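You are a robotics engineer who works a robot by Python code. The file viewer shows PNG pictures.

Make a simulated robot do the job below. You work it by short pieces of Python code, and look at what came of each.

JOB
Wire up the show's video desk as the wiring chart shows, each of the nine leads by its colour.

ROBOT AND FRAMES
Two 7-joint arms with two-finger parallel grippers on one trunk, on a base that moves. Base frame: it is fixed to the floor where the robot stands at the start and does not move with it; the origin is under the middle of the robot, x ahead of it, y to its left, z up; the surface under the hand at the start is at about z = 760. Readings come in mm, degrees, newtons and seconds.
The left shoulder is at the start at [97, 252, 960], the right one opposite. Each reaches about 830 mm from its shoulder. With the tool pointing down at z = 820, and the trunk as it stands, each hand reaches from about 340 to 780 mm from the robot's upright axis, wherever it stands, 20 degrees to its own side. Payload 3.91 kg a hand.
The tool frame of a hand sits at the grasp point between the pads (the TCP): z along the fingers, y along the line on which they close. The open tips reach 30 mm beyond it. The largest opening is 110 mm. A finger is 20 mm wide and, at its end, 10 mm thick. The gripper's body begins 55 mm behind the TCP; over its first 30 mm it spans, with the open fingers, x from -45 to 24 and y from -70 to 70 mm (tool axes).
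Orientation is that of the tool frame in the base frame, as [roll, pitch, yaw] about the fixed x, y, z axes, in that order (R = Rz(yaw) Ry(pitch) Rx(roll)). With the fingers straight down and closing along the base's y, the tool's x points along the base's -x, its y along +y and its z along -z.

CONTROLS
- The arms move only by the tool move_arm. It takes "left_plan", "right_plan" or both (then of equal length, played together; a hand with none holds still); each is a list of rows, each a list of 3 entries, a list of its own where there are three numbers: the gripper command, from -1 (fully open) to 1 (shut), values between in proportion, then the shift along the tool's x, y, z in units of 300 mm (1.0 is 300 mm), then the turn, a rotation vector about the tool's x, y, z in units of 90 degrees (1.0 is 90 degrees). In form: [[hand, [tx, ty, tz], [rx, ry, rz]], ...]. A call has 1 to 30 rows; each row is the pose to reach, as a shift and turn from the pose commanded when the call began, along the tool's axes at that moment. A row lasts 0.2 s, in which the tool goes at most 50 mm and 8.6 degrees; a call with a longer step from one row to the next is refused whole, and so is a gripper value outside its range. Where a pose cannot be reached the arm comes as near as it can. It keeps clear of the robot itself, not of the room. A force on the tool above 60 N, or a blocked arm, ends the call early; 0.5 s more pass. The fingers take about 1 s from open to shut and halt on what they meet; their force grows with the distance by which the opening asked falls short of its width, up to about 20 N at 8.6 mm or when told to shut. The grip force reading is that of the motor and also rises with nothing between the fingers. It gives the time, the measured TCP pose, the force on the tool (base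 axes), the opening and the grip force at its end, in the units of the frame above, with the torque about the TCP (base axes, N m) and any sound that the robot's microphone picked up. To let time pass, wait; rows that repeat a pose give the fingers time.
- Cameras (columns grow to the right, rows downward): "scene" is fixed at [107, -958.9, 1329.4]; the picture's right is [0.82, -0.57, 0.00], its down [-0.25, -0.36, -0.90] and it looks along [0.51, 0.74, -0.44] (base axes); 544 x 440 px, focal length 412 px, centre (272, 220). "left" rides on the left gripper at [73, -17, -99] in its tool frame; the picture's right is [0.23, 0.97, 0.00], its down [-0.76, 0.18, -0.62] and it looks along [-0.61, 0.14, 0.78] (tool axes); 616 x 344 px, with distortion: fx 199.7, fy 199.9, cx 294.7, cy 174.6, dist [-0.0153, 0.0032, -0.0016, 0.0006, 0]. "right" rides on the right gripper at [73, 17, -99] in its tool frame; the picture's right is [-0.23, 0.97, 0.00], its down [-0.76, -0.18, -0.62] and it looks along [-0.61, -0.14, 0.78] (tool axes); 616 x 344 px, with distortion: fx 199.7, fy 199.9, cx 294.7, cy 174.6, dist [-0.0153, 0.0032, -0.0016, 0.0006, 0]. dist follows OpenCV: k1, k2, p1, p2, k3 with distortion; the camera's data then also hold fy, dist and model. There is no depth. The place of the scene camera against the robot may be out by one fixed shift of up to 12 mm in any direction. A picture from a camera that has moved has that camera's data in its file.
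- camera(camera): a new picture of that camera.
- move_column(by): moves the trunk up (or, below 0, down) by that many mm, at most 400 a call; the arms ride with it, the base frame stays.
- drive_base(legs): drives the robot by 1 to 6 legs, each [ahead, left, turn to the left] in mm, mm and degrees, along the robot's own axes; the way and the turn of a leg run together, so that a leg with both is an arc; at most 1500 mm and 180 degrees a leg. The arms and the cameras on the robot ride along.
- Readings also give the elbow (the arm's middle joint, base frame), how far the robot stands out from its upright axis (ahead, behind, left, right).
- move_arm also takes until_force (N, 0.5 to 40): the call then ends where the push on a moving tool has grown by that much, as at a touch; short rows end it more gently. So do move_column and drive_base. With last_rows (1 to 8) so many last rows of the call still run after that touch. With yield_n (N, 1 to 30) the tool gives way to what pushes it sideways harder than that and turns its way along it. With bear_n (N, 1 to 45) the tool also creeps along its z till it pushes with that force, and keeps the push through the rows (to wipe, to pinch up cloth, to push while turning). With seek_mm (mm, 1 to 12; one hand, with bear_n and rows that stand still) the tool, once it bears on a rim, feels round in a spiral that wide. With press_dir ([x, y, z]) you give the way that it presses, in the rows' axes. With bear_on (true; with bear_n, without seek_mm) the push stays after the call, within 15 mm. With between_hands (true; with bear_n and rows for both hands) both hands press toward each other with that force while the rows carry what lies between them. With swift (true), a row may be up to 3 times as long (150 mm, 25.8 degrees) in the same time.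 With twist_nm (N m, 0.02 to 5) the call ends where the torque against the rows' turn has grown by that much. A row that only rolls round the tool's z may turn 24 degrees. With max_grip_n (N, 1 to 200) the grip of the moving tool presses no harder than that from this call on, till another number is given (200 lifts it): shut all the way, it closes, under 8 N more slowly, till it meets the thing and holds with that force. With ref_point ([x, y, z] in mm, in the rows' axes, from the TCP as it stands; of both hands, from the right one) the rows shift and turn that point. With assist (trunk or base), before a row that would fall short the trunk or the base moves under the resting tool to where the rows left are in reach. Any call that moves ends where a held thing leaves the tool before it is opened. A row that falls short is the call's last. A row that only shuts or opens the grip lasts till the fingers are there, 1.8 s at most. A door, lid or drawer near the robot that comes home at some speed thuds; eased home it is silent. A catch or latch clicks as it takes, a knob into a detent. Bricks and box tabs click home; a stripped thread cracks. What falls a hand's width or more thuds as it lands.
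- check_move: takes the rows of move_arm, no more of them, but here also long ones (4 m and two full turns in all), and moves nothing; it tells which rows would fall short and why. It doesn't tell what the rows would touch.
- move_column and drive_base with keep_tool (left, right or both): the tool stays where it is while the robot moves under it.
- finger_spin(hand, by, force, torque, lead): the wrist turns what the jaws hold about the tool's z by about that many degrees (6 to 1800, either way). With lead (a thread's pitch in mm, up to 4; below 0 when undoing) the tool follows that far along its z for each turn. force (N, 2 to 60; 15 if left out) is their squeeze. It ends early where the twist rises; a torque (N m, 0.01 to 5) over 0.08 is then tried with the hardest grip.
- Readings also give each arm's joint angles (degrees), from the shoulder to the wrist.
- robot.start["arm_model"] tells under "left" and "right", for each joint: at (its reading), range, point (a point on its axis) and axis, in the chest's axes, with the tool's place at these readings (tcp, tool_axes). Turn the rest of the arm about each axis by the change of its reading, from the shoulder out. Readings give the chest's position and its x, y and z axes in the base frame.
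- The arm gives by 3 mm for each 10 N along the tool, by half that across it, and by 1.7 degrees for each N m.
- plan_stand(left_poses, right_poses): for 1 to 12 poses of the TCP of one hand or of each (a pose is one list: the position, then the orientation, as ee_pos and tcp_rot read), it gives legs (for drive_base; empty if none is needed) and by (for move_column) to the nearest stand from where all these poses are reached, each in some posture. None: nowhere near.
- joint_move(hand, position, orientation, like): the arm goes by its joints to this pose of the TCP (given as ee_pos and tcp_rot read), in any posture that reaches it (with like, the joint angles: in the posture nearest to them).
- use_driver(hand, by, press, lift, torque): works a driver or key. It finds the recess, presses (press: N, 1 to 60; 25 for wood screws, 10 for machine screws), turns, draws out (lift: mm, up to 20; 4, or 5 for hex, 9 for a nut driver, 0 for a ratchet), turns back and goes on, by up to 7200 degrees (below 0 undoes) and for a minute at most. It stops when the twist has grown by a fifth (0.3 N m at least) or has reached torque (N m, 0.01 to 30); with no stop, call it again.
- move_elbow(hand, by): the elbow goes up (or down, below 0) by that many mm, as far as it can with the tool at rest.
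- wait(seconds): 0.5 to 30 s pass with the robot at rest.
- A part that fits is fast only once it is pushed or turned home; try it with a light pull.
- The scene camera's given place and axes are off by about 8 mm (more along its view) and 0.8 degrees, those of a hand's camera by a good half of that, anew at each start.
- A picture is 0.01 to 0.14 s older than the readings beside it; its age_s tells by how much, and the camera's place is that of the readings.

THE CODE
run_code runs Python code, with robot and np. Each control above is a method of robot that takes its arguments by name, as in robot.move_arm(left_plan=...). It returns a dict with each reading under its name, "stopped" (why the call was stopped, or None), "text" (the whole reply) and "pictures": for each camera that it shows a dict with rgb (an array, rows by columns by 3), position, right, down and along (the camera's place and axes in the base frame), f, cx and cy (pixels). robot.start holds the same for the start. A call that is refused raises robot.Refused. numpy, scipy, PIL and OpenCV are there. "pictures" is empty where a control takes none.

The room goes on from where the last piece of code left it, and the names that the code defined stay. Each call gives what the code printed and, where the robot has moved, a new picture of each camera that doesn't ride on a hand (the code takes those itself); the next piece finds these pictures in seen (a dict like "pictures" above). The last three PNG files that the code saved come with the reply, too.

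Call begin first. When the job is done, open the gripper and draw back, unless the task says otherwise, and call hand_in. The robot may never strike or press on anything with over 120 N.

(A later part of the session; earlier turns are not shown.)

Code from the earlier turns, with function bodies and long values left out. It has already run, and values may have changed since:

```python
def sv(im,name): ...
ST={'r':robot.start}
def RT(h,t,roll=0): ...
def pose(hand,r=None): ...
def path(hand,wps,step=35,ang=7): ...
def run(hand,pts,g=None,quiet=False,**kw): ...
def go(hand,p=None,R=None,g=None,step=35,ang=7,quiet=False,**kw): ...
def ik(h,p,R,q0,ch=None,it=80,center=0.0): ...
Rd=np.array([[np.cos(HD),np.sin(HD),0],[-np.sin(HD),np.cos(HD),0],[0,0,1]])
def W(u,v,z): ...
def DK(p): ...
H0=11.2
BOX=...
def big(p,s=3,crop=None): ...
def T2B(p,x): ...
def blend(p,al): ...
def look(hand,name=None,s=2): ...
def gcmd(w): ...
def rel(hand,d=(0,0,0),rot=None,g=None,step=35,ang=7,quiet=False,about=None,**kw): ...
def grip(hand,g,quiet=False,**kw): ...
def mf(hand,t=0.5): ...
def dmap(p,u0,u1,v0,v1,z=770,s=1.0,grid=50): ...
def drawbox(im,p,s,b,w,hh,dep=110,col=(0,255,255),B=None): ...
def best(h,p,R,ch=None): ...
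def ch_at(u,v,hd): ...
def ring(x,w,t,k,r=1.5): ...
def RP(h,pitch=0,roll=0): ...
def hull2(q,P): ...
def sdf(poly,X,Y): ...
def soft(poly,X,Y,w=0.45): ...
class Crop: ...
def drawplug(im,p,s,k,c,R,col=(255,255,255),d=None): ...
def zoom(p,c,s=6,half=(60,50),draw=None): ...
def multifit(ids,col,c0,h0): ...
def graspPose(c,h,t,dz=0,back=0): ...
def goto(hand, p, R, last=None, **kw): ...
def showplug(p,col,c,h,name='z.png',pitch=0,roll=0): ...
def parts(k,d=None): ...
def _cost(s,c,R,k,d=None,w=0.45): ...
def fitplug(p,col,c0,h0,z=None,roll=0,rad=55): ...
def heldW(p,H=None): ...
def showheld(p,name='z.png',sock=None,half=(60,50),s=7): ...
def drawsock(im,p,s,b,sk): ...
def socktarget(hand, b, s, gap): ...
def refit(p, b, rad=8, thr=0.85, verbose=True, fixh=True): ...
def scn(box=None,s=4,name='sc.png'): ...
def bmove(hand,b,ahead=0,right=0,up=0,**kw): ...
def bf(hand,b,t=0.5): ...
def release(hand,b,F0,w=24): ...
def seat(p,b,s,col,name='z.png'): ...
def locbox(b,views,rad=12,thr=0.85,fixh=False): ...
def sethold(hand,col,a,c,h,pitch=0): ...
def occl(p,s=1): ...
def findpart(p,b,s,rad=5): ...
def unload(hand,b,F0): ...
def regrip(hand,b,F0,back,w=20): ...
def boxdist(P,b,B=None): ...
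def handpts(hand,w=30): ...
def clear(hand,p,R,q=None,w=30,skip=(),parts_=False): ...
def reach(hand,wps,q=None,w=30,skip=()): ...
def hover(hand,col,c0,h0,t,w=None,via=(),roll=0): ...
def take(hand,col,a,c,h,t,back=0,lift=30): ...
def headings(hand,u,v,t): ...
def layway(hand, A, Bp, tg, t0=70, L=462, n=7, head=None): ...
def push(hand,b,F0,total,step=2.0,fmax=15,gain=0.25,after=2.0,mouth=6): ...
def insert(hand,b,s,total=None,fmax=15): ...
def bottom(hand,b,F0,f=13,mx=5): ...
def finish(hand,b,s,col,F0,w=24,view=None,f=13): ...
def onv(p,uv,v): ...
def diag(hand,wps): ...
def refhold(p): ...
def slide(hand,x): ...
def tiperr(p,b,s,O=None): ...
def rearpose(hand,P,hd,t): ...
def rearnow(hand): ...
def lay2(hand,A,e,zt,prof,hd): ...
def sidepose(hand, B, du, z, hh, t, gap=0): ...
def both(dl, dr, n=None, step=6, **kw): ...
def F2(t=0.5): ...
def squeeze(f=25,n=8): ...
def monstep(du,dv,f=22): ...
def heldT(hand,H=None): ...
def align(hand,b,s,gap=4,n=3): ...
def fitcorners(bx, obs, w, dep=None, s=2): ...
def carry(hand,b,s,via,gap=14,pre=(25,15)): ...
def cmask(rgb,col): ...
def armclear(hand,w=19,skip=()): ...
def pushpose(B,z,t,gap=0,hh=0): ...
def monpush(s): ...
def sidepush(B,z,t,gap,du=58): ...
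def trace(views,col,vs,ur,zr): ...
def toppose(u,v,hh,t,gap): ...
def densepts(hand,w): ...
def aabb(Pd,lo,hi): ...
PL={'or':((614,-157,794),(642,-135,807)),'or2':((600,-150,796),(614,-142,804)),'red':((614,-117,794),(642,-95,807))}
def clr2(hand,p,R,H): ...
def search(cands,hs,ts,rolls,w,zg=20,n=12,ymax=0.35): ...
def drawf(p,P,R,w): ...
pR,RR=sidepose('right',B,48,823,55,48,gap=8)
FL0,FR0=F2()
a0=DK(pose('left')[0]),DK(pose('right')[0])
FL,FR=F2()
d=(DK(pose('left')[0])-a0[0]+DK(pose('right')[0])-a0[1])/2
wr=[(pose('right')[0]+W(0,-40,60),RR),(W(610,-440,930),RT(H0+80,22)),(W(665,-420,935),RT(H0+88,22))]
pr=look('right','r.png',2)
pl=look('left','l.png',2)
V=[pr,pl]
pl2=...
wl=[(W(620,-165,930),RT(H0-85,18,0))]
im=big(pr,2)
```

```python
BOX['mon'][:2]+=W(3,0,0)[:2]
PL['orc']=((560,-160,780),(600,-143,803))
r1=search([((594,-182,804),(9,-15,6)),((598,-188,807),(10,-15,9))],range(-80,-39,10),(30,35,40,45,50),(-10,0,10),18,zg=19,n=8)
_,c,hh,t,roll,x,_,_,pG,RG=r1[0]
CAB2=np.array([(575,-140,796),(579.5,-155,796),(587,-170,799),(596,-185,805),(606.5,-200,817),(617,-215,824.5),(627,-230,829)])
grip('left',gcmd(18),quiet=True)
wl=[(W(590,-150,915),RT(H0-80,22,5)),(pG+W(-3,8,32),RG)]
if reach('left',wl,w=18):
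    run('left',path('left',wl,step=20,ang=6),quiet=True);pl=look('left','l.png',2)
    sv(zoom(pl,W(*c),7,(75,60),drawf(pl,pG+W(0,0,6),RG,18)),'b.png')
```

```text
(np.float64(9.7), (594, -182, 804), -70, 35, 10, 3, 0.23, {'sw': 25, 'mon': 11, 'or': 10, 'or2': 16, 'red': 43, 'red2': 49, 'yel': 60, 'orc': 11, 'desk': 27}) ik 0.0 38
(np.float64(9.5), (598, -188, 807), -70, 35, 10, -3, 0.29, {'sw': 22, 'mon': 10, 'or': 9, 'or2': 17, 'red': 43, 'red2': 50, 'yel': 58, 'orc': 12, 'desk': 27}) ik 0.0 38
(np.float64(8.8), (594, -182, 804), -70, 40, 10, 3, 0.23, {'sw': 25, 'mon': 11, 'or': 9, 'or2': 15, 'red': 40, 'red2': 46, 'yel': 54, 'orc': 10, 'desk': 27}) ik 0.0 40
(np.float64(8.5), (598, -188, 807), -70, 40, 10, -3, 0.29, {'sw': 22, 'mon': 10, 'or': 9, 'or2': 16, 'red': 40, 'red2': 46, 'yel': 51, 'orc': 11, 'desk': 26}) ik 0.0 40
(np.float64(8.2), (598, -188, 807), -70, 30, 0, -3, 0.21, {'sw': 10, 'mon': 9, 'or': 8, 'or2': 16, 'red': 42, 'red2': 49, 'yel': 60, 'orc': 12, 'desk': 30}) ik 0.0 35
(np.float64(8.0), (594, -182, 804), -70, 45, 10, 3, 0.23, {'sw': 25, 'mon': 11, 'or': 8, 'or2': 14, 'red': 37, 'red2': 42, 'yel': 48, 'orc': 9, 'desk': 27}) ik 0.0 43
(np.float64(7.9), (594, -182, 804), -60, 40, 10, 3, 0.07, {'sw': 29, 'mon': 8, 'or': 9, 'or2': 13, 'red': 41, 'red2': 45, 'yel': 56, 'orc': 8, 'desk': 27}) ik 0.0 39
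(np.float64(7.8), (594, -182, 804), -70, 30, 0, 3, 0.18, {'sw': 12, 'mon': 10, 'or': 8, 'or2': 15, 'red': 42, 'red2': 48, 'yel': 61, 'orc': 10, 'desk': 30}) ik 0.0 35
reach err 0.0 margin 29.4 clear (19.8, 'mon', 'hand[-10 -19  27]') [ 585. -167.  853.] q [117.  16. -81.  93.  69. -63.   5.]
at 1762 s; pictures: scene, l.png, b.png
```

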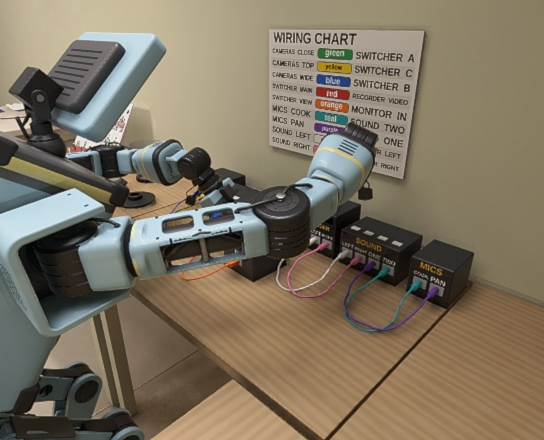

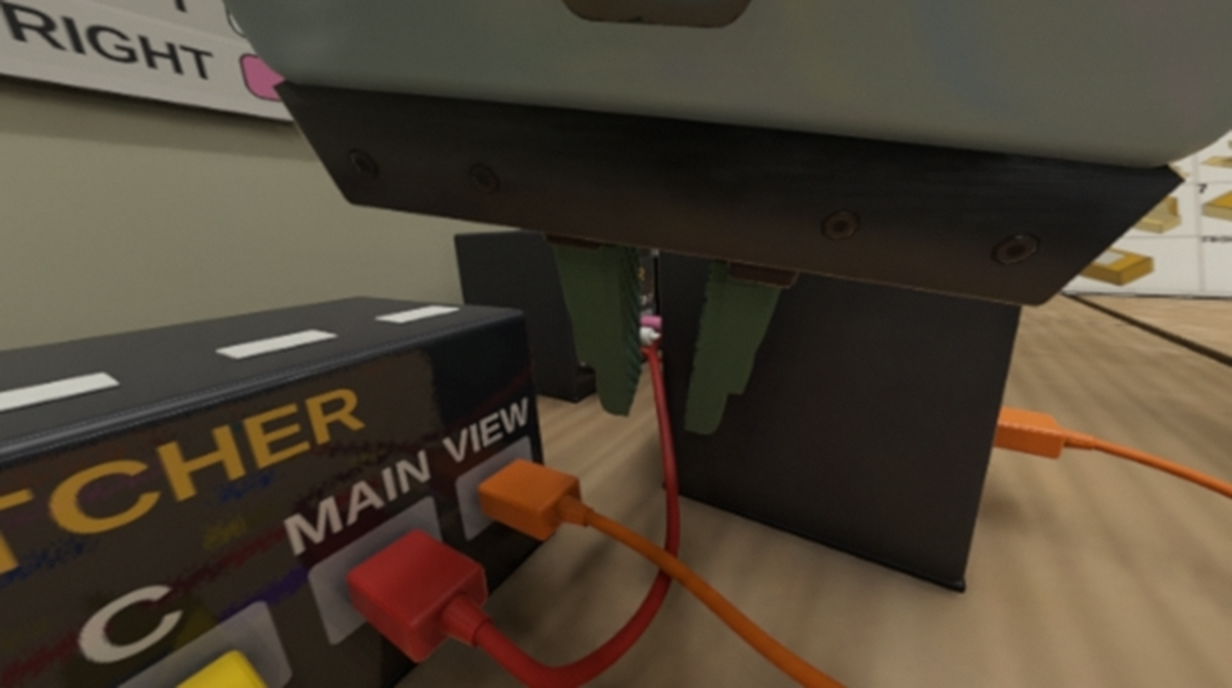

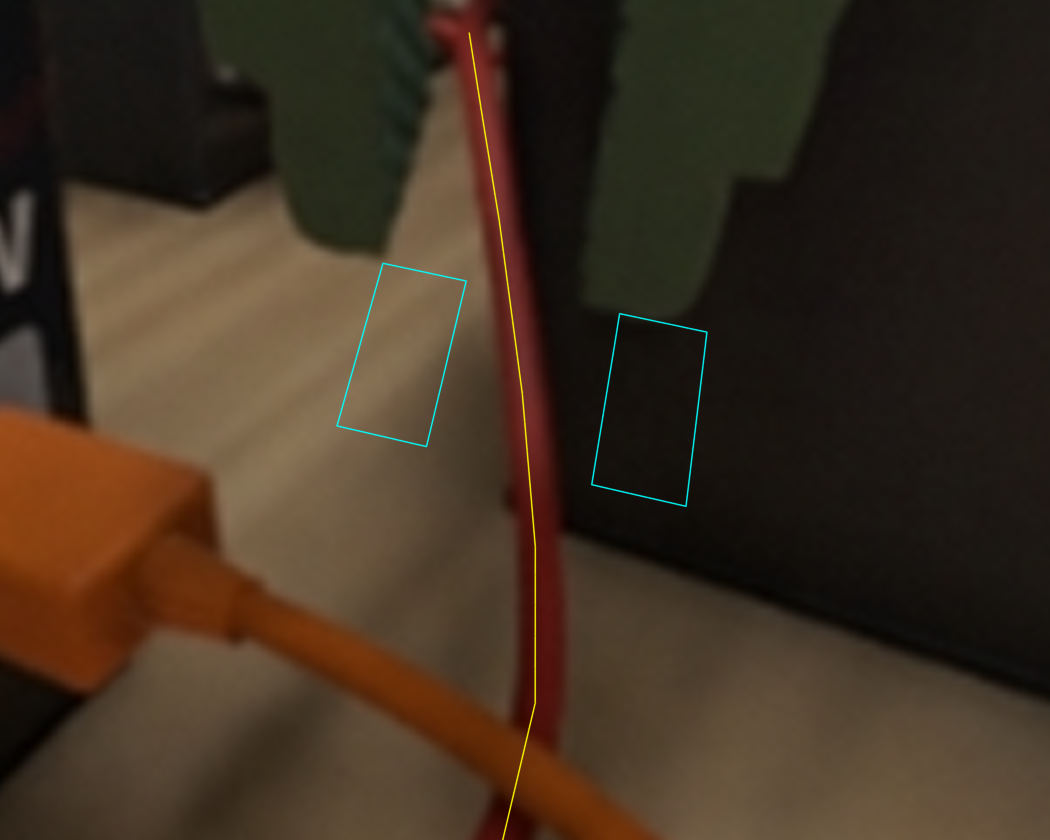

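```python
go('left',pG+W(0,0,-1),RG,step=6,until_force=2.5,quiet=True)
F0=Rd@mf('left')
r=grip('left',1,max_grip_n=10)
ims=[]
for k in range(3):
    r=rel('left',W(-13,4,3),step=3,quiet=True,until_force=3)
    F=Rd@mf('left')-F0;print(DK(pose('left')[0]).round(1),F.round(2),ST['r']['left_width'])
    pr=look('right');ims.append(zoom(pr,W(660,-290,810),5,(55,60)))
    if r['stopped'] or np.linalg.norm(F)>3: break
sv(np.hstack(ims),'a.png');pl=look('left','l.png',2)
```

```text
t=1766.1 stopped=None
 left p=[611.4, -55.7, 821.2] rpy=[167.9, 34.4, 114.6] F=[0.9, 1.3, 0.3] T=[0.0, 0.0, 0.01] w=3.7 gf=20.1 q=[114.9, 15.0, -82.5, 91.7, 67.0, -61.0, 5.4]
 extra: {'left_mean force': [0.15, -0.33, -0.05], 'right_mean force': [0.04, 0.0, -0.11], "left joints allow a turn about the tool's z of": [180.0, -200.0]}
[ 576.9 -170.9  823.9] [ 0.29 -0.33  0.43] 4.0
[ 563.3 -166.3  827.8] [ 0.19 -0.26 -0.29] 4.0
[ 547.1 -163.   830.1] [ 0.53 -0.73  0.02] 4.0
at 1774 s; pictures: scene, a.png, l.png
```

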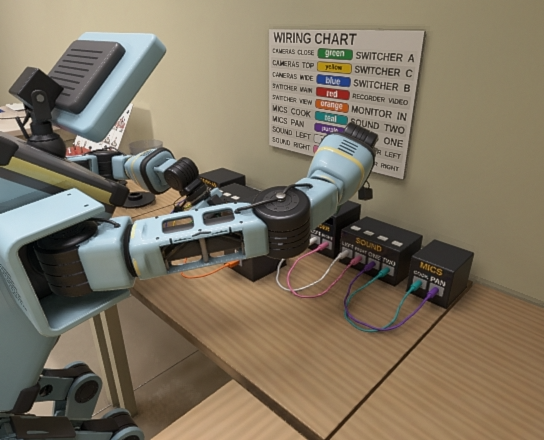

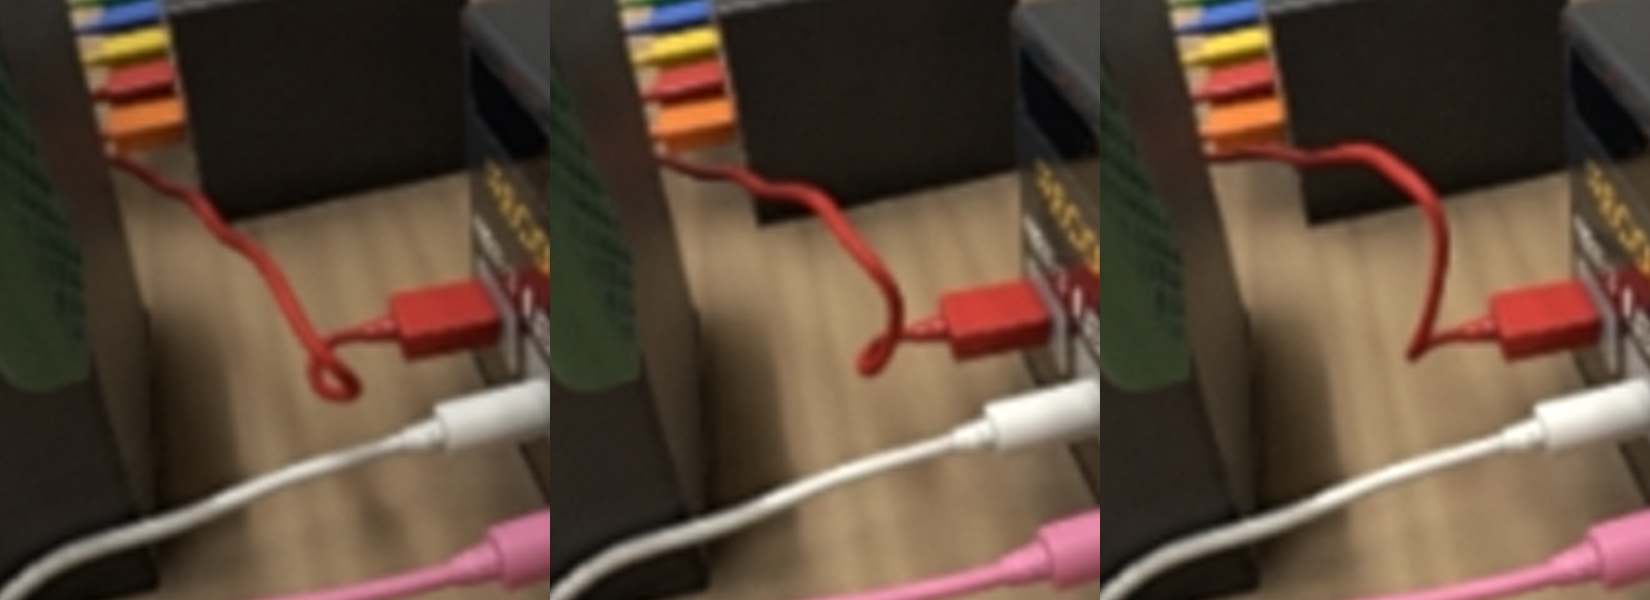

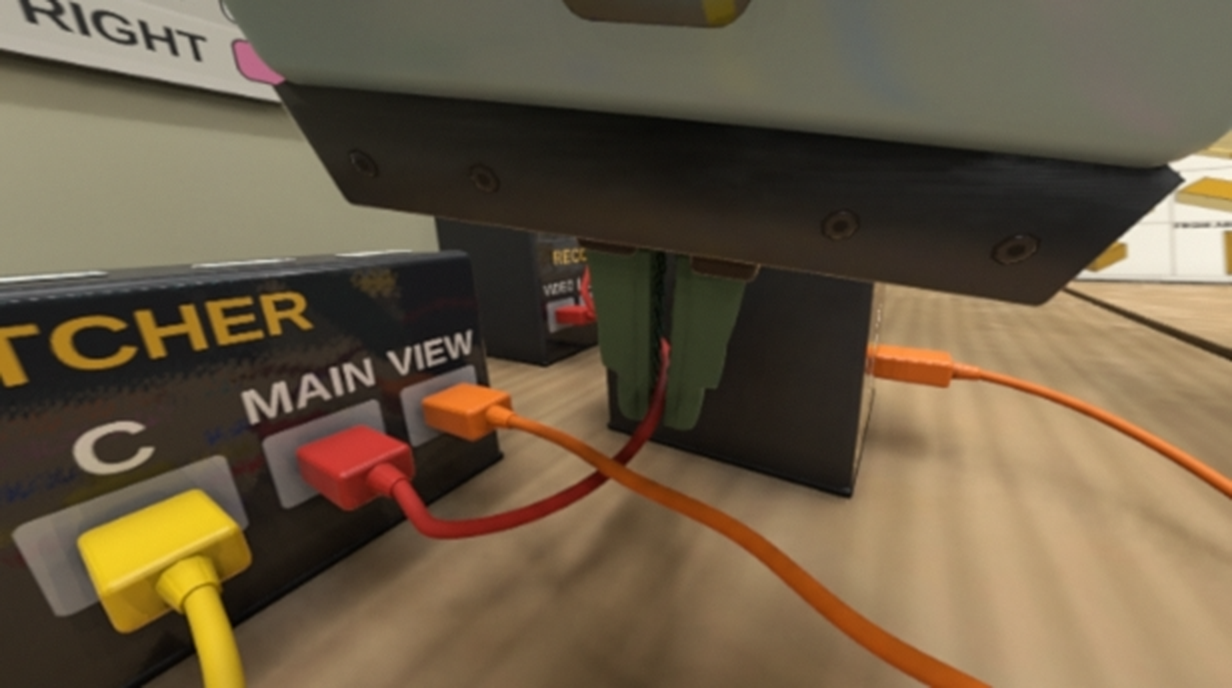

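```python
grip('left',gcmd(18),quiet=True)
pr=look('right');i1=zoom(pr,W(660,-290,810),7,(55,60))
rel('left',W(0,5,35),step=8,quiet=True)
pl=look('left','l.png',2);V=[pl]
rel('left',W(30,15,15),step=12,quiet=True);grip('left',gcmd(70),quiet=True)
pl2=look('left');V.append(pl2)
wl=[(W(610,-165,925),RT(H0-85,18,0))]
if reach('left',wl,w=70):
    run('left',path('left',wl,step=20,ang=6),quiet=True);pl3=look('left','l2.png',2);V.append(pl3)
pr=look('right');V.append(pr);sv(np.hstack([i1,zoom(pr,W(660,-290,810),7,(55,60))]),'a.png')
trace(V,'red',range(-125,-300,-10),(520,690),(770,880))
```

```text
reach err 0.0 margin 25.8 clear (10.8, 'sw', 'hand[10 45 27]') [ 587. -149.  891.] q [129.   3. -78.  63.  96. -87. -25.]
-125 647.5 770.0 1.17
-135 674.5 770.0 1.24
-145 556.0 795.5 0.61
-155 554.5 795.5 1.14
-165 563.5 839.0 1.22
-175 568.0 833.0 1.25
-185 565.0 819.5 1.26
-195 569.5 813.5 1.25
-205 580.0 812.0 1.23
-215 577.0 798.5 1.15
-225 580.0 789.5 0.89
-235 659.5 828.5 1.15
-245 673.0 824.0 0.96
-255 682.0 819.5 1.14
-265 658.0 848.0 1.1
-275 664.0 854.0 1.13
-285 667.0 855.5 1.22
-295 671.5 854.0 1.22
at 1782 s; pictures: scene, l.png, l2.png, a.png
```

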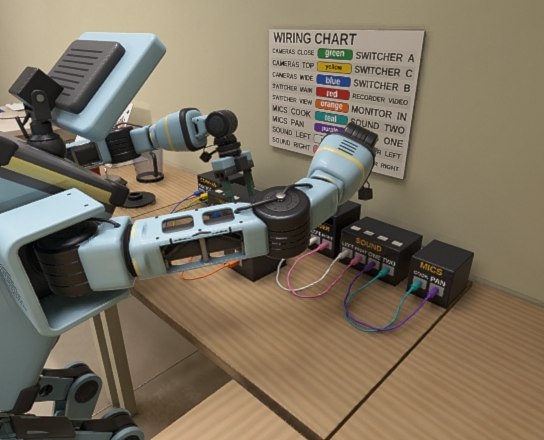

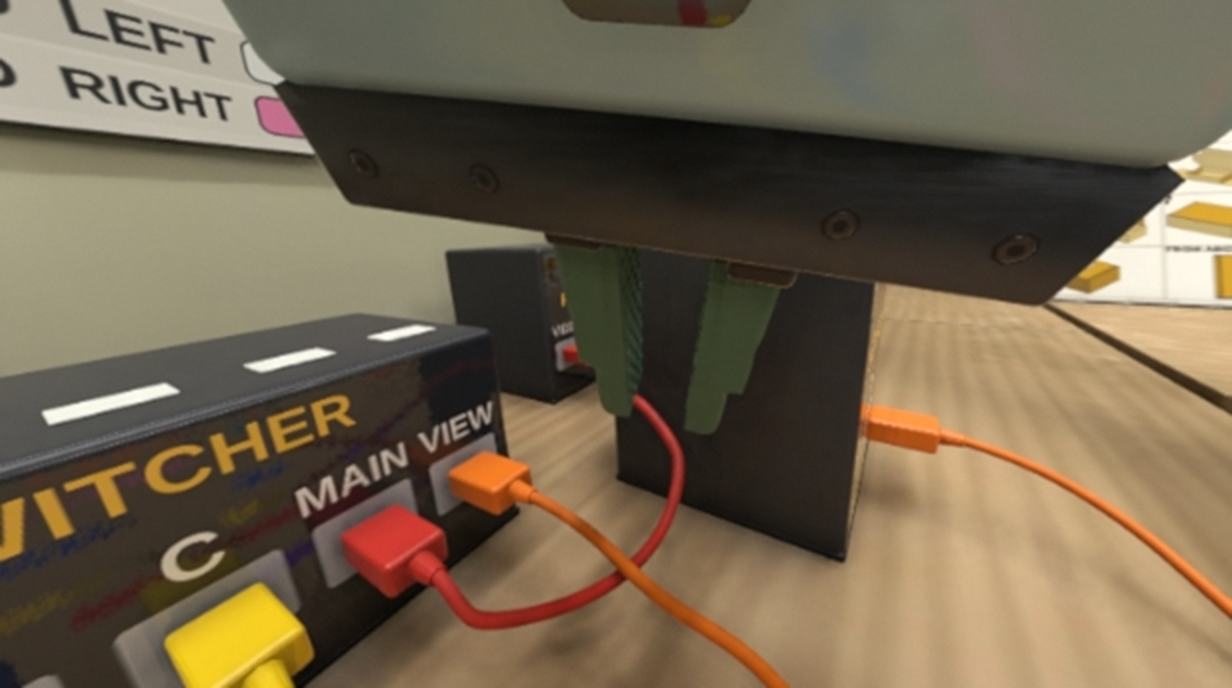

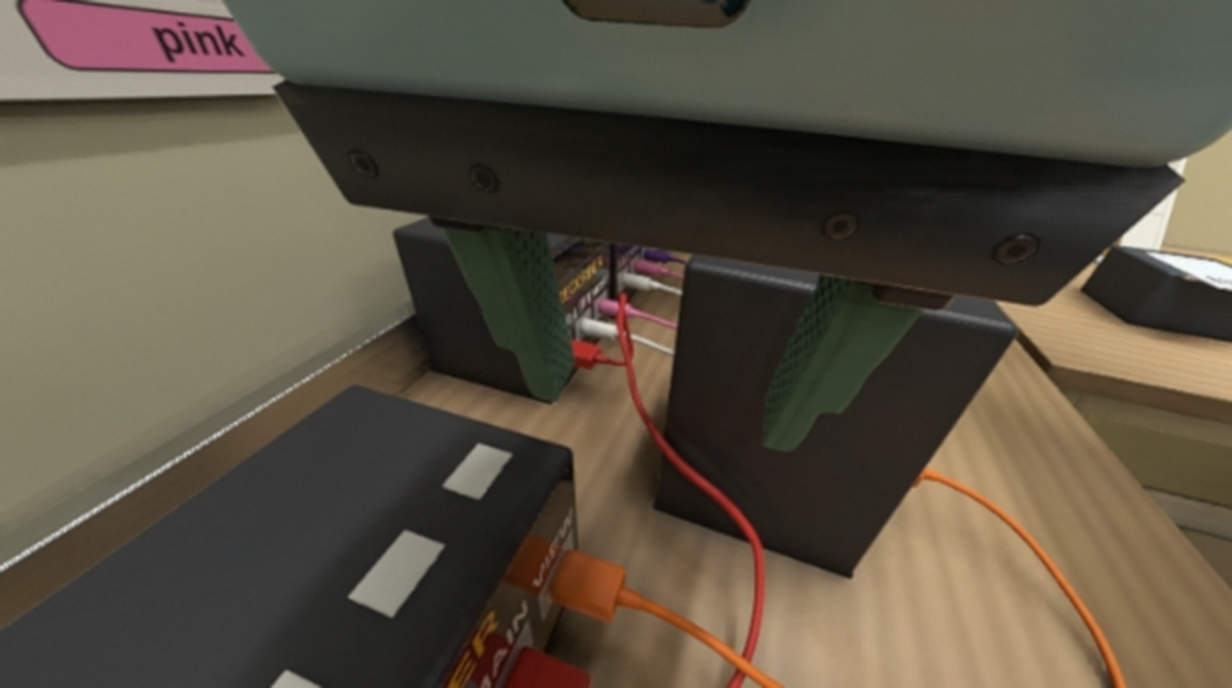

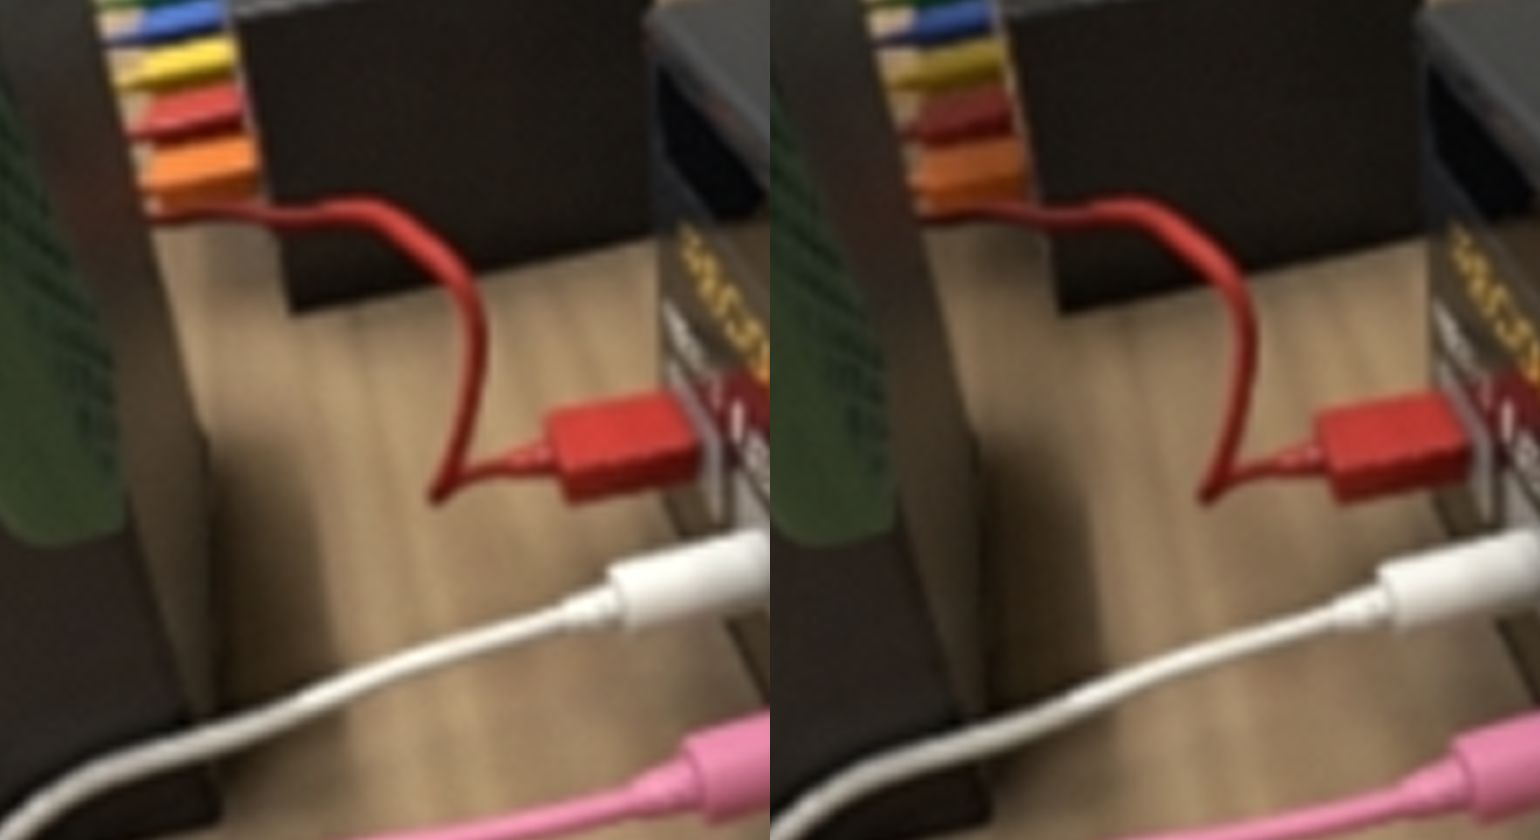

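```python
r1=None
for hh,t,roll in((-85,20,-12),(-80,20,-12),(-90,25,-10),(-75,25,-12),(-80,28,-15)):
    R=RT(H0+hh,t,roll);p=W(666,-282,855)-R@np.array([0,0,17]);p2=p+W(30,52,-30)
    for pp in(p,p2):
        q,e,mg=best('left',pp,R);print(hh,t,roll,DK(pp).round(),'ik %.1f %.0f'%(e,mg),clear('left',pp,R,q,22),end=' | ')
    print()
print(DK(pose('right')[0]))
```

```text
-85 20 -12 [ 669. -276.  871.] ik 102.1 0 (11.5, 'mon', 'hand[ 24 -54 -57]') | -85 20 -12 [ 699. -224.  841.] ik 63.4 2 (13.5, 'sw', 'hand[ 24  54 -57]') | 
-80 20 -12 [ 668. -276.  871.] ik 116.4 0 (7.8, 'mon', 'hand[ 24 -54 -57]') | -80 20 -12 [ 698. -224.  841.] ik 56.6 0 (11.5, 'sw', 'hand[ 24  54 -57]') | 
-90 25 -10 [ 669. -275.  870.] ik 90.6 7 (12.3, 'mon', 'hand[ 24 -54 -57]') | -90 25 -10 [ 699. -223.  840.] ik 58.7 8 (10.9, 'sw', 'hand[  79  -15 -107]') | 
-75 25 -12 [ 667. -274.  870.] ik 95.5 0 (2.2, 'mon', 'hand[ 24 -54 -57]') | -75 25 -12 [ 697. -222.  840.] ik 37.5 1 (7.0, 'sw', 'hand[ 24  54 -57]') | 
-80 28 -15 [ 668. -273.  869.] ik 59.1 0 (8.3, 'mon', 'hand[ 24 -54 -57]') | -80 28 -15 [ 698. -221.  839.] ik 48.1 8 (0.8, 'sw', 'hand[ 24  54 -57]') | 
[ 665.99 -418.02  935.8 ]
at 1782 s; pictures: none, as the robot has not moved
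```

```python
res=[]
for hand,hs in(('left',range(-70,-19,10)),('right',range(30,91,10))):
    q0=np.array(ST['r'][hand+'_joint angles'])
    for hh in hs:
        for t in(5,12,20,28):
            for roll in(-20,-10,0,10,20):
                R=RT(H0+hh,t,roll);p=W(666,-282,855)-R@np.array([0,0,19]);p2=p+W(28,56,-18)
                c1=clear(hand,p,R,None,22)[0];c2=clear(hand,p2,R,None,4)[0]
                if min(c1,c2)<5: continue
                q1,e1,m1=ik(hand,p,R,q0,it=50,center=0.1);q2,e2,m2=ik(hand,p2,R,q1,it=40,center=0.1)
                res.append((round(max(e1,e2),1),-round(min(m1,m2)),hand,hh,t,roll,clear(hand,p,R,q1,22),clear(hand,p2,R,q2,4),q1.round()))
res.sort(key=lambda r:r[:2])
for r in res[:14]: print(r)
```

```text
(np.float64(0.0), -21, 'right', 60, 5, 10, (6.7, 'mon', 'hand[ 24  54 -57]'), (12.6, 'rec', 'hand[ 24 -54 -57]'), array([131.,  23., -92.,  55., 105., -94., -26.]))
(np.float64(0.0), -21, 'right', 80, 12, 10, (7.9, 'mon', 'hand[ 24  54 -57]'), (8.9, 'rec', 'hand[ 24 -54 -57]'), array([130.,  24., -89.,  54., 108., -94., -48.]))
(np.float64(0.0), -20, 'right', 70, 5, 10, (8.2, 'mon', 'hand[ 24  54 -57]'), (12.7, 'rec', 'hand[ 24 -54 -57]'), array([131.,  21., -93.,  53., 106., -95., -37.]))
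(np.float64(0.0), -18, 'right', 90, 12, 10, (14.0, 'mon', 'hand[ 24  54 -57]'), (15.9, 'rec', 'hand[ 24 -54 -57]'), array([130.,  21., -91.,  49., 108., -96., -59.]))
(np.float64(0.0), -17, 'right', 80, 5, 10, (11.1, 'mon', 'hand[ 24  54 -57]'), (16.9, 'rec', 'hand[ 24 -54 -57]'), array([132.,  20., -94.,  50., 106., -97., -48.]))
(np.float64(0.5), -9, 'right', 90, 5, 10, (15.5, 'mon', 'hand[ 24  54 -57]'), (25.5, 'rec', 'hand[ 24 -54 -57]'), array([132.,  18., -95.,  48., 106., -98., -59.]))
(np.float64(34.2), -6, 'right', 90, 12, 20, (10.6, 'rec', 'hand[-10 -30 -30]'), (13.4, 'rec', 'hand[ 24 -54 -57]'), array([ 129.,    7.,  -93.,   20.,  111., -109.,  -71.]))
(np.float64(35.3), -7, 'right', 80, 5, 20, (10.3, 'rec', 'hand[-10 -30 -30]'), (9.4, 'rec', 'hand[ 24 -54 -57]'), array([ 130.,    8.,  -96.,   24.,  110., -108.,  -60.]))
(np.float64(38.8), 0, 'right', 90, 5, 20, (10.8, 'rec', 'hand[ 10 -30 -30]'), (22.1, 'rec', 'hand[ 24 -54 -57]'), array([ 129.,    1.,  -94.,   11.,  104., -112.,  -77.]))
(np.float64(76.4), 0, 'left', -70, 28, -20, (6.3, 'mon', 'hand[ 24 -54 -57]'), (8.5, 'sw', 'hand[ 24  54 -57]'), array([126., -23., -69.,   2., 102., -82., -37.]))
(np.float64(78.5), -7, 'left', -60, 20, -20, (6.0, 'mon', 'hand[ 24 -54 -57]'), (15.4, 'sw', 'hand[ 24  54 -57]'), array([125., -16., -77.,  19., 103., -81., -18.]))
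(np.float64(89.8), -7, 'left', -70, 20, -20, (11.5, 'mon', 'hand[ 24 -54 -57]'), (15.4, 'sw', 'hand[ 24  54 -57]'), array([126., -16., -78.,  19., 106., -85., -27.]))
(np.float64(97.1), -6, 'left', -20, 5, -20, (7.1, 'mon', 'hand[  79  -15 -107]'), (17.6, 'mon', 'hand[  79  -15 -107]'), array([128., -17., -85.,  19., 104., -81.,  22.]))
(np.float64(99.5), -7, 'left', -50, 12, -20, (6.8, 'mon', 'hand[  79  -15 -107]'), (20.8, 'sw', 'hand[ 10  21 -30]'), array([127., -16., -80.,  19., 103., -84.,  -7.]))
at 1782 s; pictures: none, as the robot has not moved
```

```python
wl=[(W(600,-110,925),RT(H0-65,25,5))]
if reach('left',wl,w=70): run('left',path('left',wl,step=20,ang=6),quiet=True)
RA=RT(H0+89,12,10);pA=W(666,-282,855)-RA@np.array([0,0,19])
grip('right',gcmd(24),quiet=True)
wr=[(W(668,-350,935),RA),(pA+W(0,0,32),RA)]
if reach('right',wr,w=24):
    run('right',path('right',wr[:1],step=15,ang=5),quiet=True);pr1=look('right')
    run('right',path('right',wr[1:],step=15,ang=5),until_force=4);pr=look('right','r.png',2)
pl=look('left','l.png',2)
trace([pl3,pr1,pr,pl],'red',range(-255,-305,-8),(630,690),(825,880))
CAB2=np.array([(658,-265,848),(664,-275,854),(667,-285,855.5),(671.5,-295,854)])
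sv(zoom(pr,W(666,-282,850),7,(75,60),drawf(pr,pA+W(0,0,8),RA,24)),'b.png')
```

```text
reach err 0.0 margin 30.6 clear (34.5, 'sw', 'hand[10 35 27]') [ 606. -150.  925.] q [128.  18. -78.  88.  85. -78.   4.]
reach err 0.0 margin 10.9 clear (29.3, 'rec', 'hand[-10 -25  10]') [ 669. -286.  905.] q [133.  20. -92.  47. 110. -98. -59.]
t=1789.5 stopped=None
 right p=[712.3, -151.1, 904.2] rpy=[169.6, 11.6, -82.1] F=[-0.7, 0.5, -0.7] T=[-0.01, -0.03, 0.01] w=23.7 gf=0.0 q=[129.3, 20.2, -82.4, 47.8, 102.3, -102.0, -57.2]
 extra: {"right joints allow a turn about the tool's z of": [230.0, -110.0]}
-255 651.0 843.0 1.0
-263 655.5 849.0 1.13
-271 658.5 855.0 1.17
-279 664.5 855.0 1.19
-287 667.5 855.0 1.17
-295 672.0 847.5 1.2
-303 675.0 846.0 1.18
at 1791 s; pictures: scene, r.png, l.png, b.png
```

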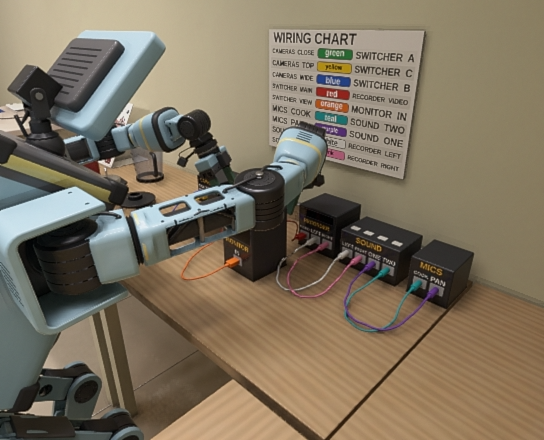

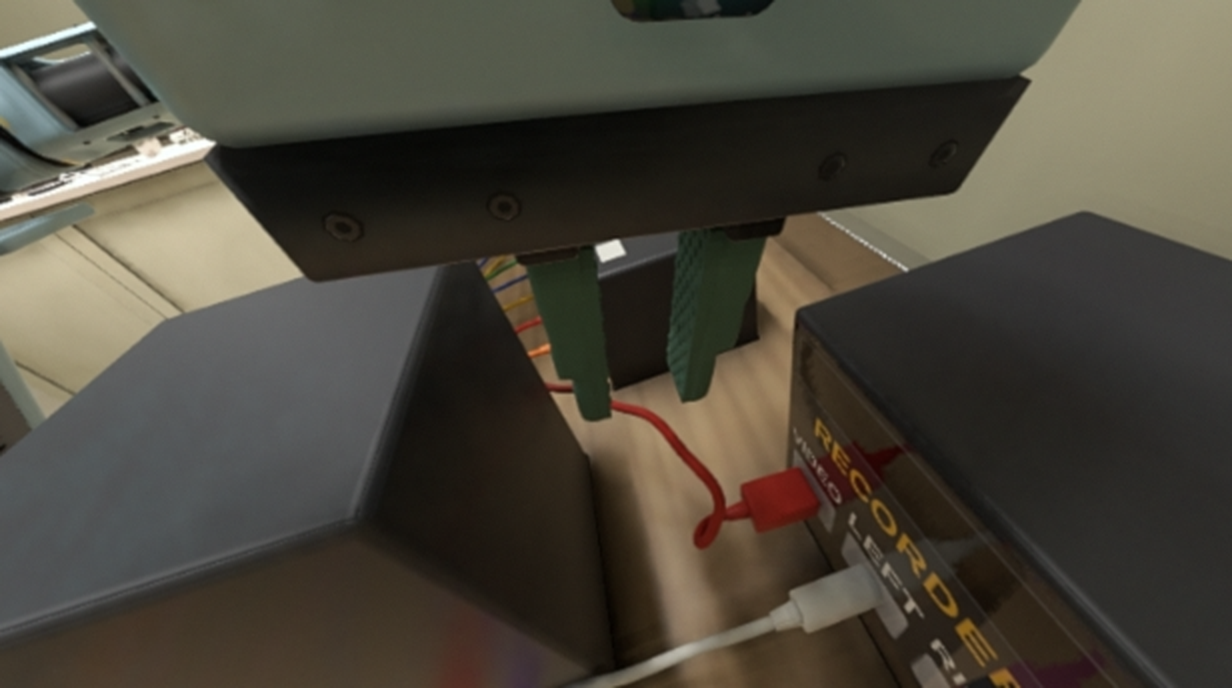

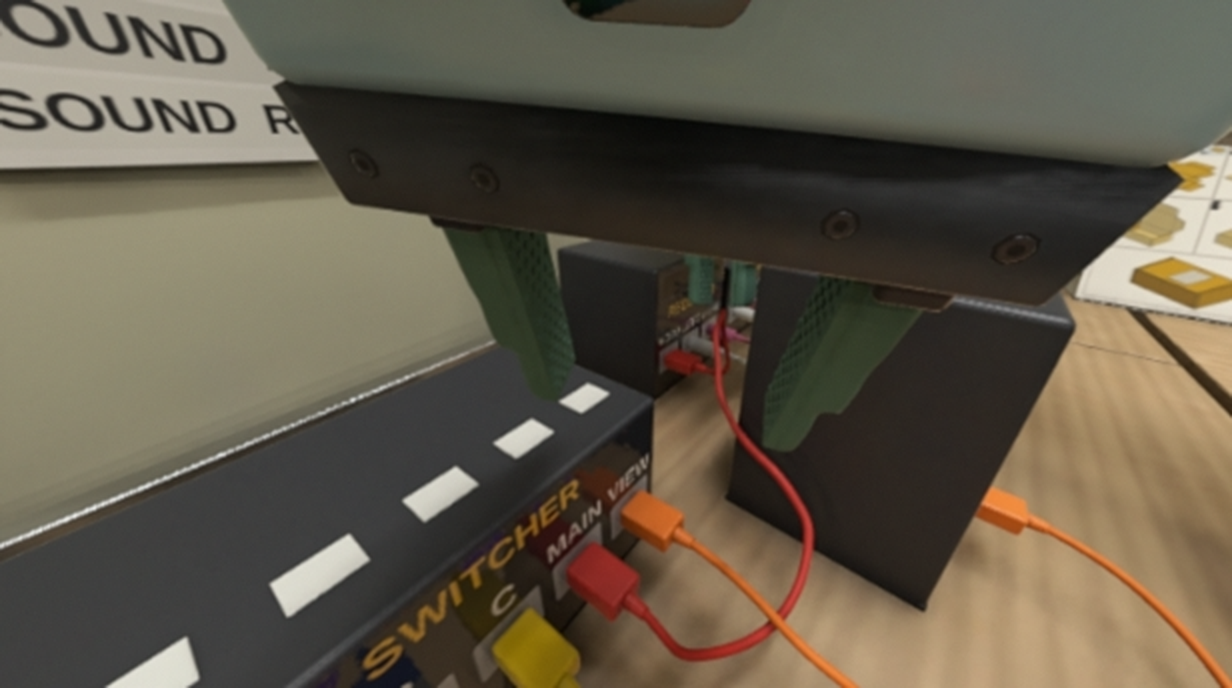

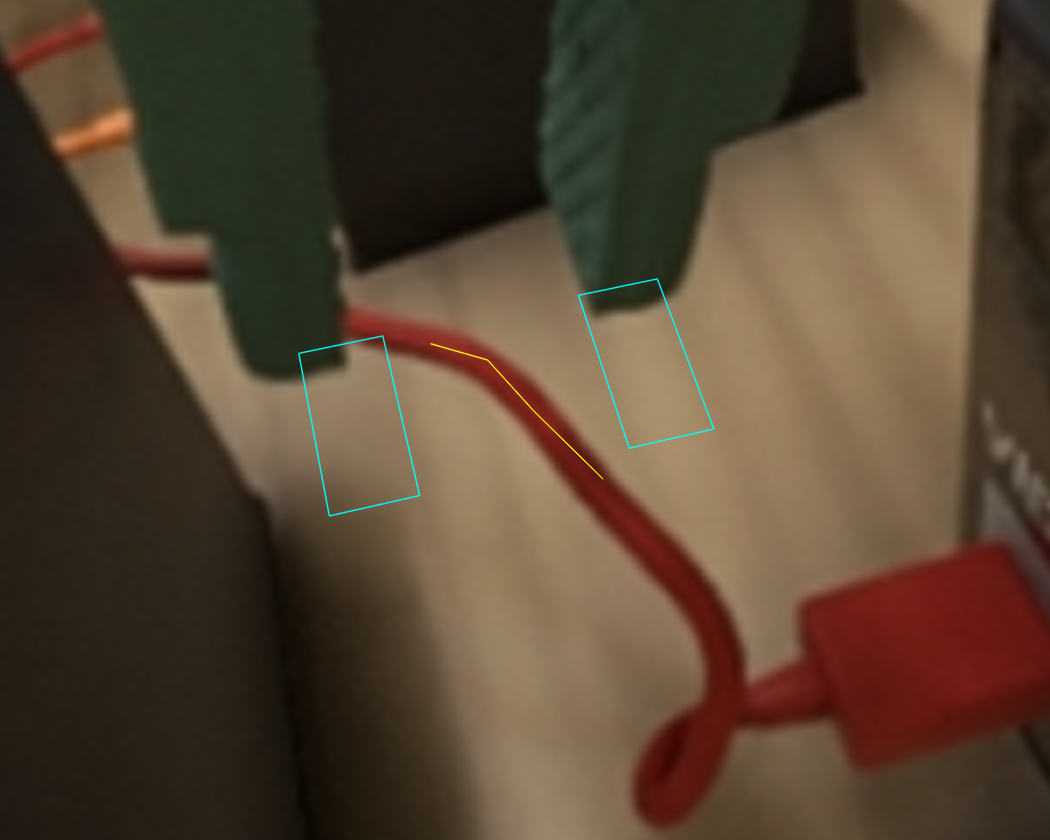

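```python
go('right',pA+W(-1,1,-2),RA,step=6,until_force=3,quiet=True)
F0=Rd@mf('right')
r=grip('right',1,max_grip_n=12)
ims=[]
for k in range(4):
    r=rel('right',W(3,11,-4),step=3,quiet=True,until_force=2.5)
    F=Rd@mf('right')-F0;print(DK(pose('right')[0]).round(1),F.round(2),ST['r']['right_width'],armclear('right',4))
    pr=look('right');ims.append(zoom(pr,W(675,-295,810),5,(45,60)))
    if r['stopped'] or np.linalg.norm(F)>2.5: break
sv(np.hstack(ims),'a.png');pl=look('left');sv(zoom(pl,W(675,-280,815),9,(55,50)),'b.png')
```

```text
t=1794.0 stopped=None
 right p=[710.4, -149.4, 871.0] rpy=[169.9, 11.9, -82.0] F=[-0.1, -1.3, -0.1] T=[-0.02, -0.03, 0.03] w=3.5 gf=20.0 q=[127.9, 21.9, -85.0, 51.2, 103.6, -98.0, -56.6]
 extra: {'left_mean force': [-0.06, -0.11, -0.02], 'right_mean force': [0.12, -0.1, 0.01], "right joints allow a turn about the tool's z of": [230.0, -110.0]}
elbow [ 418.63 -436.83 1021.8 ] (14.2, 'mon', 'hand[ 24  54 -57]')
[ 670.1 -273.5  867.5] [-0.5  -0.06 -0.11] 3.9 14.2
elbow [ 421.35 -427.18 1017.8 ] (17.1, 'rec', 'hand[ 24 -54 -57]')
[ 673.6 -262.4  863.9] [-0.21  0.09 -0.26] 3.9 17.1
elbow [ 422.98 -415.37 1016.6 ] (13.5, 'rec', 'hand[ 24 -54 -57]')
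[ 676.7 -252.   860.3] [-0.01 -0.23 -0.26] 3.9 13.5
elbow [ 428.07 -399.96 1017.3 ] (9.4, 'rec', 'hand[ 24 -54 -57]')
[ 677.2 -240.5  856. ] [-0.36 -0.04  0.13] 3.9 9.4
at 1804 s; pictures: scene, a.png, b.png
```

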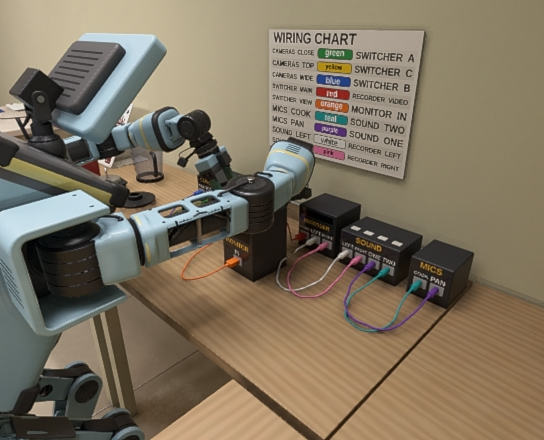

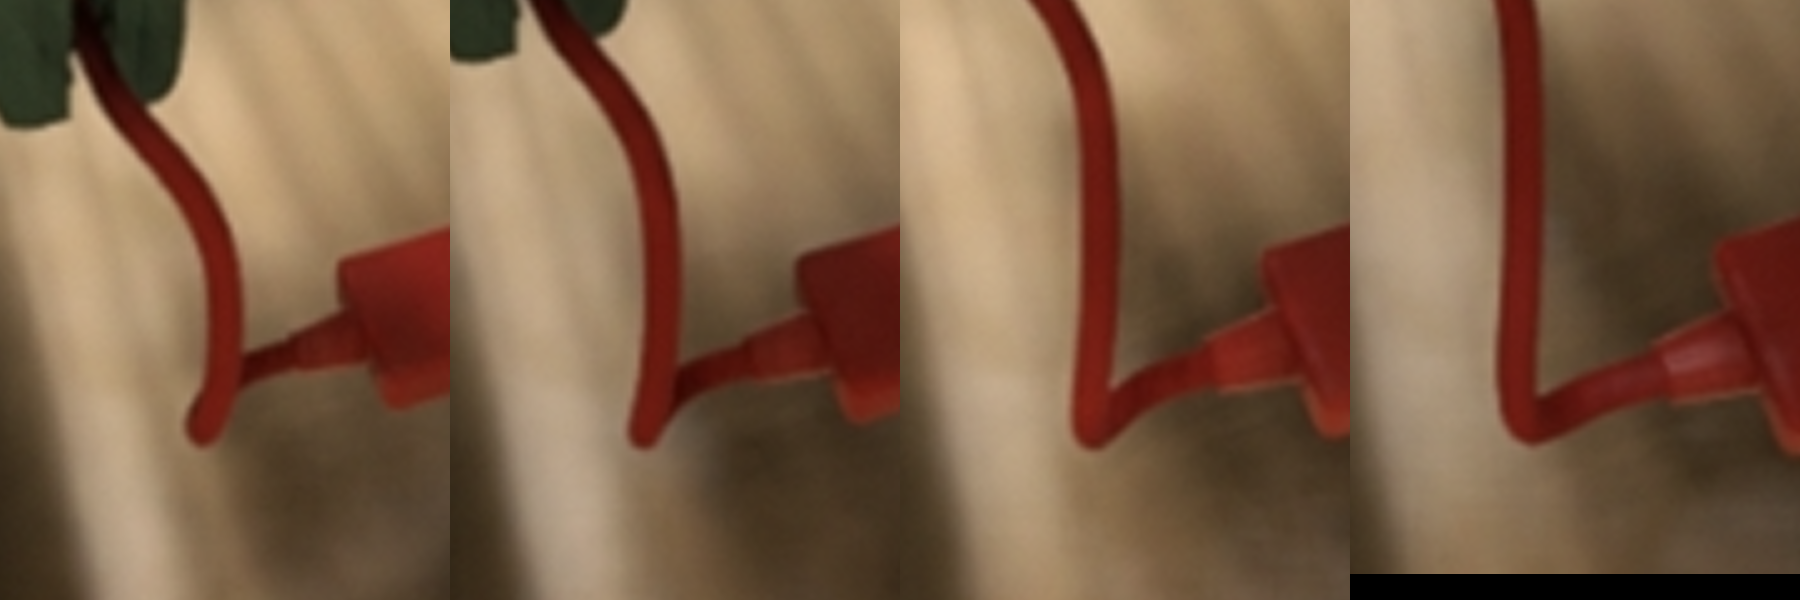

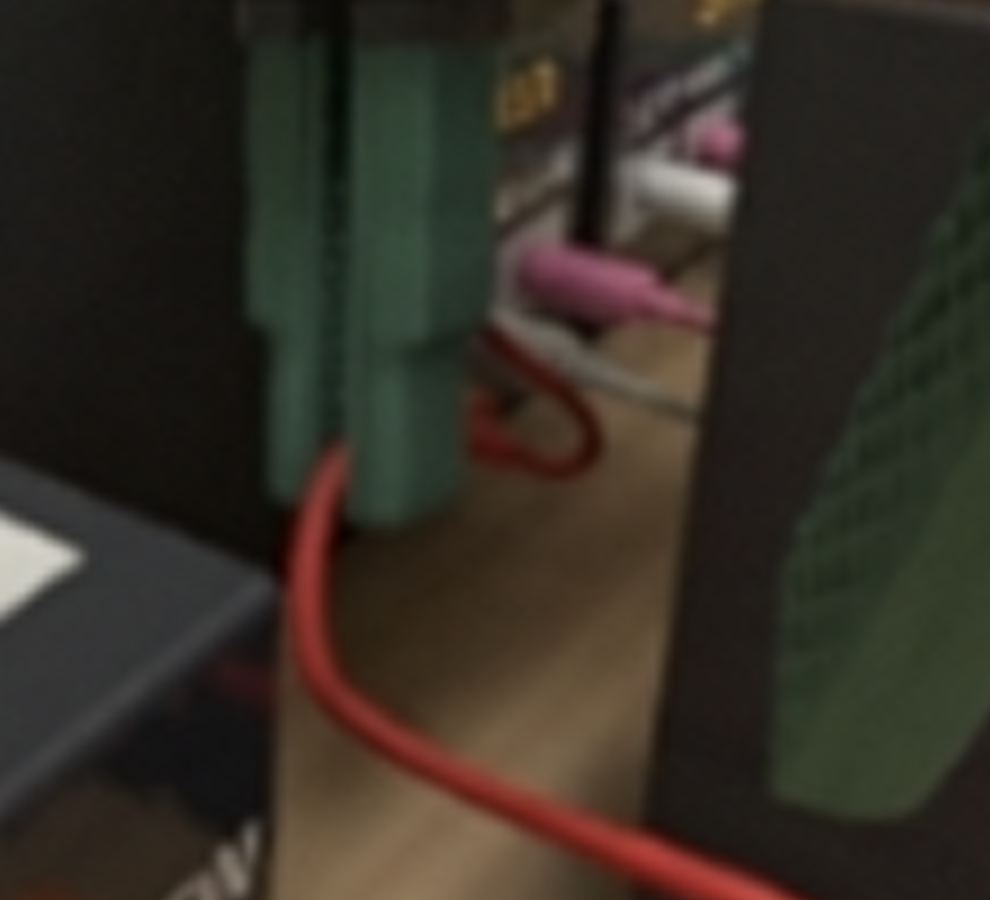

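```python
ims=[];ims2=[]
for k in range(4):
    r=rel('right',W(5,8,0),step=2,quiet=True,until_force=2.5)
    F=Rd@mf('right')-F0;print(DK(pose('right')[0]).round(1),F.round(2),ST['r']['right_width'],armclear('right',4))
    pr=look('right');ims.append(zoom(pr,W(678,-290,810),4,(55,70)))
    if r['stopped'] or np.linalg.norm(F)>1.5: break
sv(np.hstack(ims),'a.png');pl=look('left');sv(zoom(pl,W(675,-280,815),9,(55,50)),'b.png');ps=scn((270,190,350,260),10)
```

```text
elbow [ 430.52 -389.64 1017.8 ] (13.0, 'rec', 'hand[ 24 -54 -57]')
[ 683.9 -232.2  855. ] [ 0.02 -0.05  0.02] 3.9 13.0
elbow [ 432.23 -373.77 1016.8 ] (19.1, 'rec', 'hand[ 24 -54 -57]')
[ 688.9 -225.4  855.8] [ 0.09 -0.51 -0.44] 3.9 19.1
elbow [ 431.59 -343.57 1022.6 ] (25.1, 'rec', 'hand[ 24 -54 -57]')
[ 696.  -218.7  855.9] [-0.81 -1.46 -0.24] 3.9 25.1
at 1812 s; pictures: scene, a.png, b.png, sc.png
```

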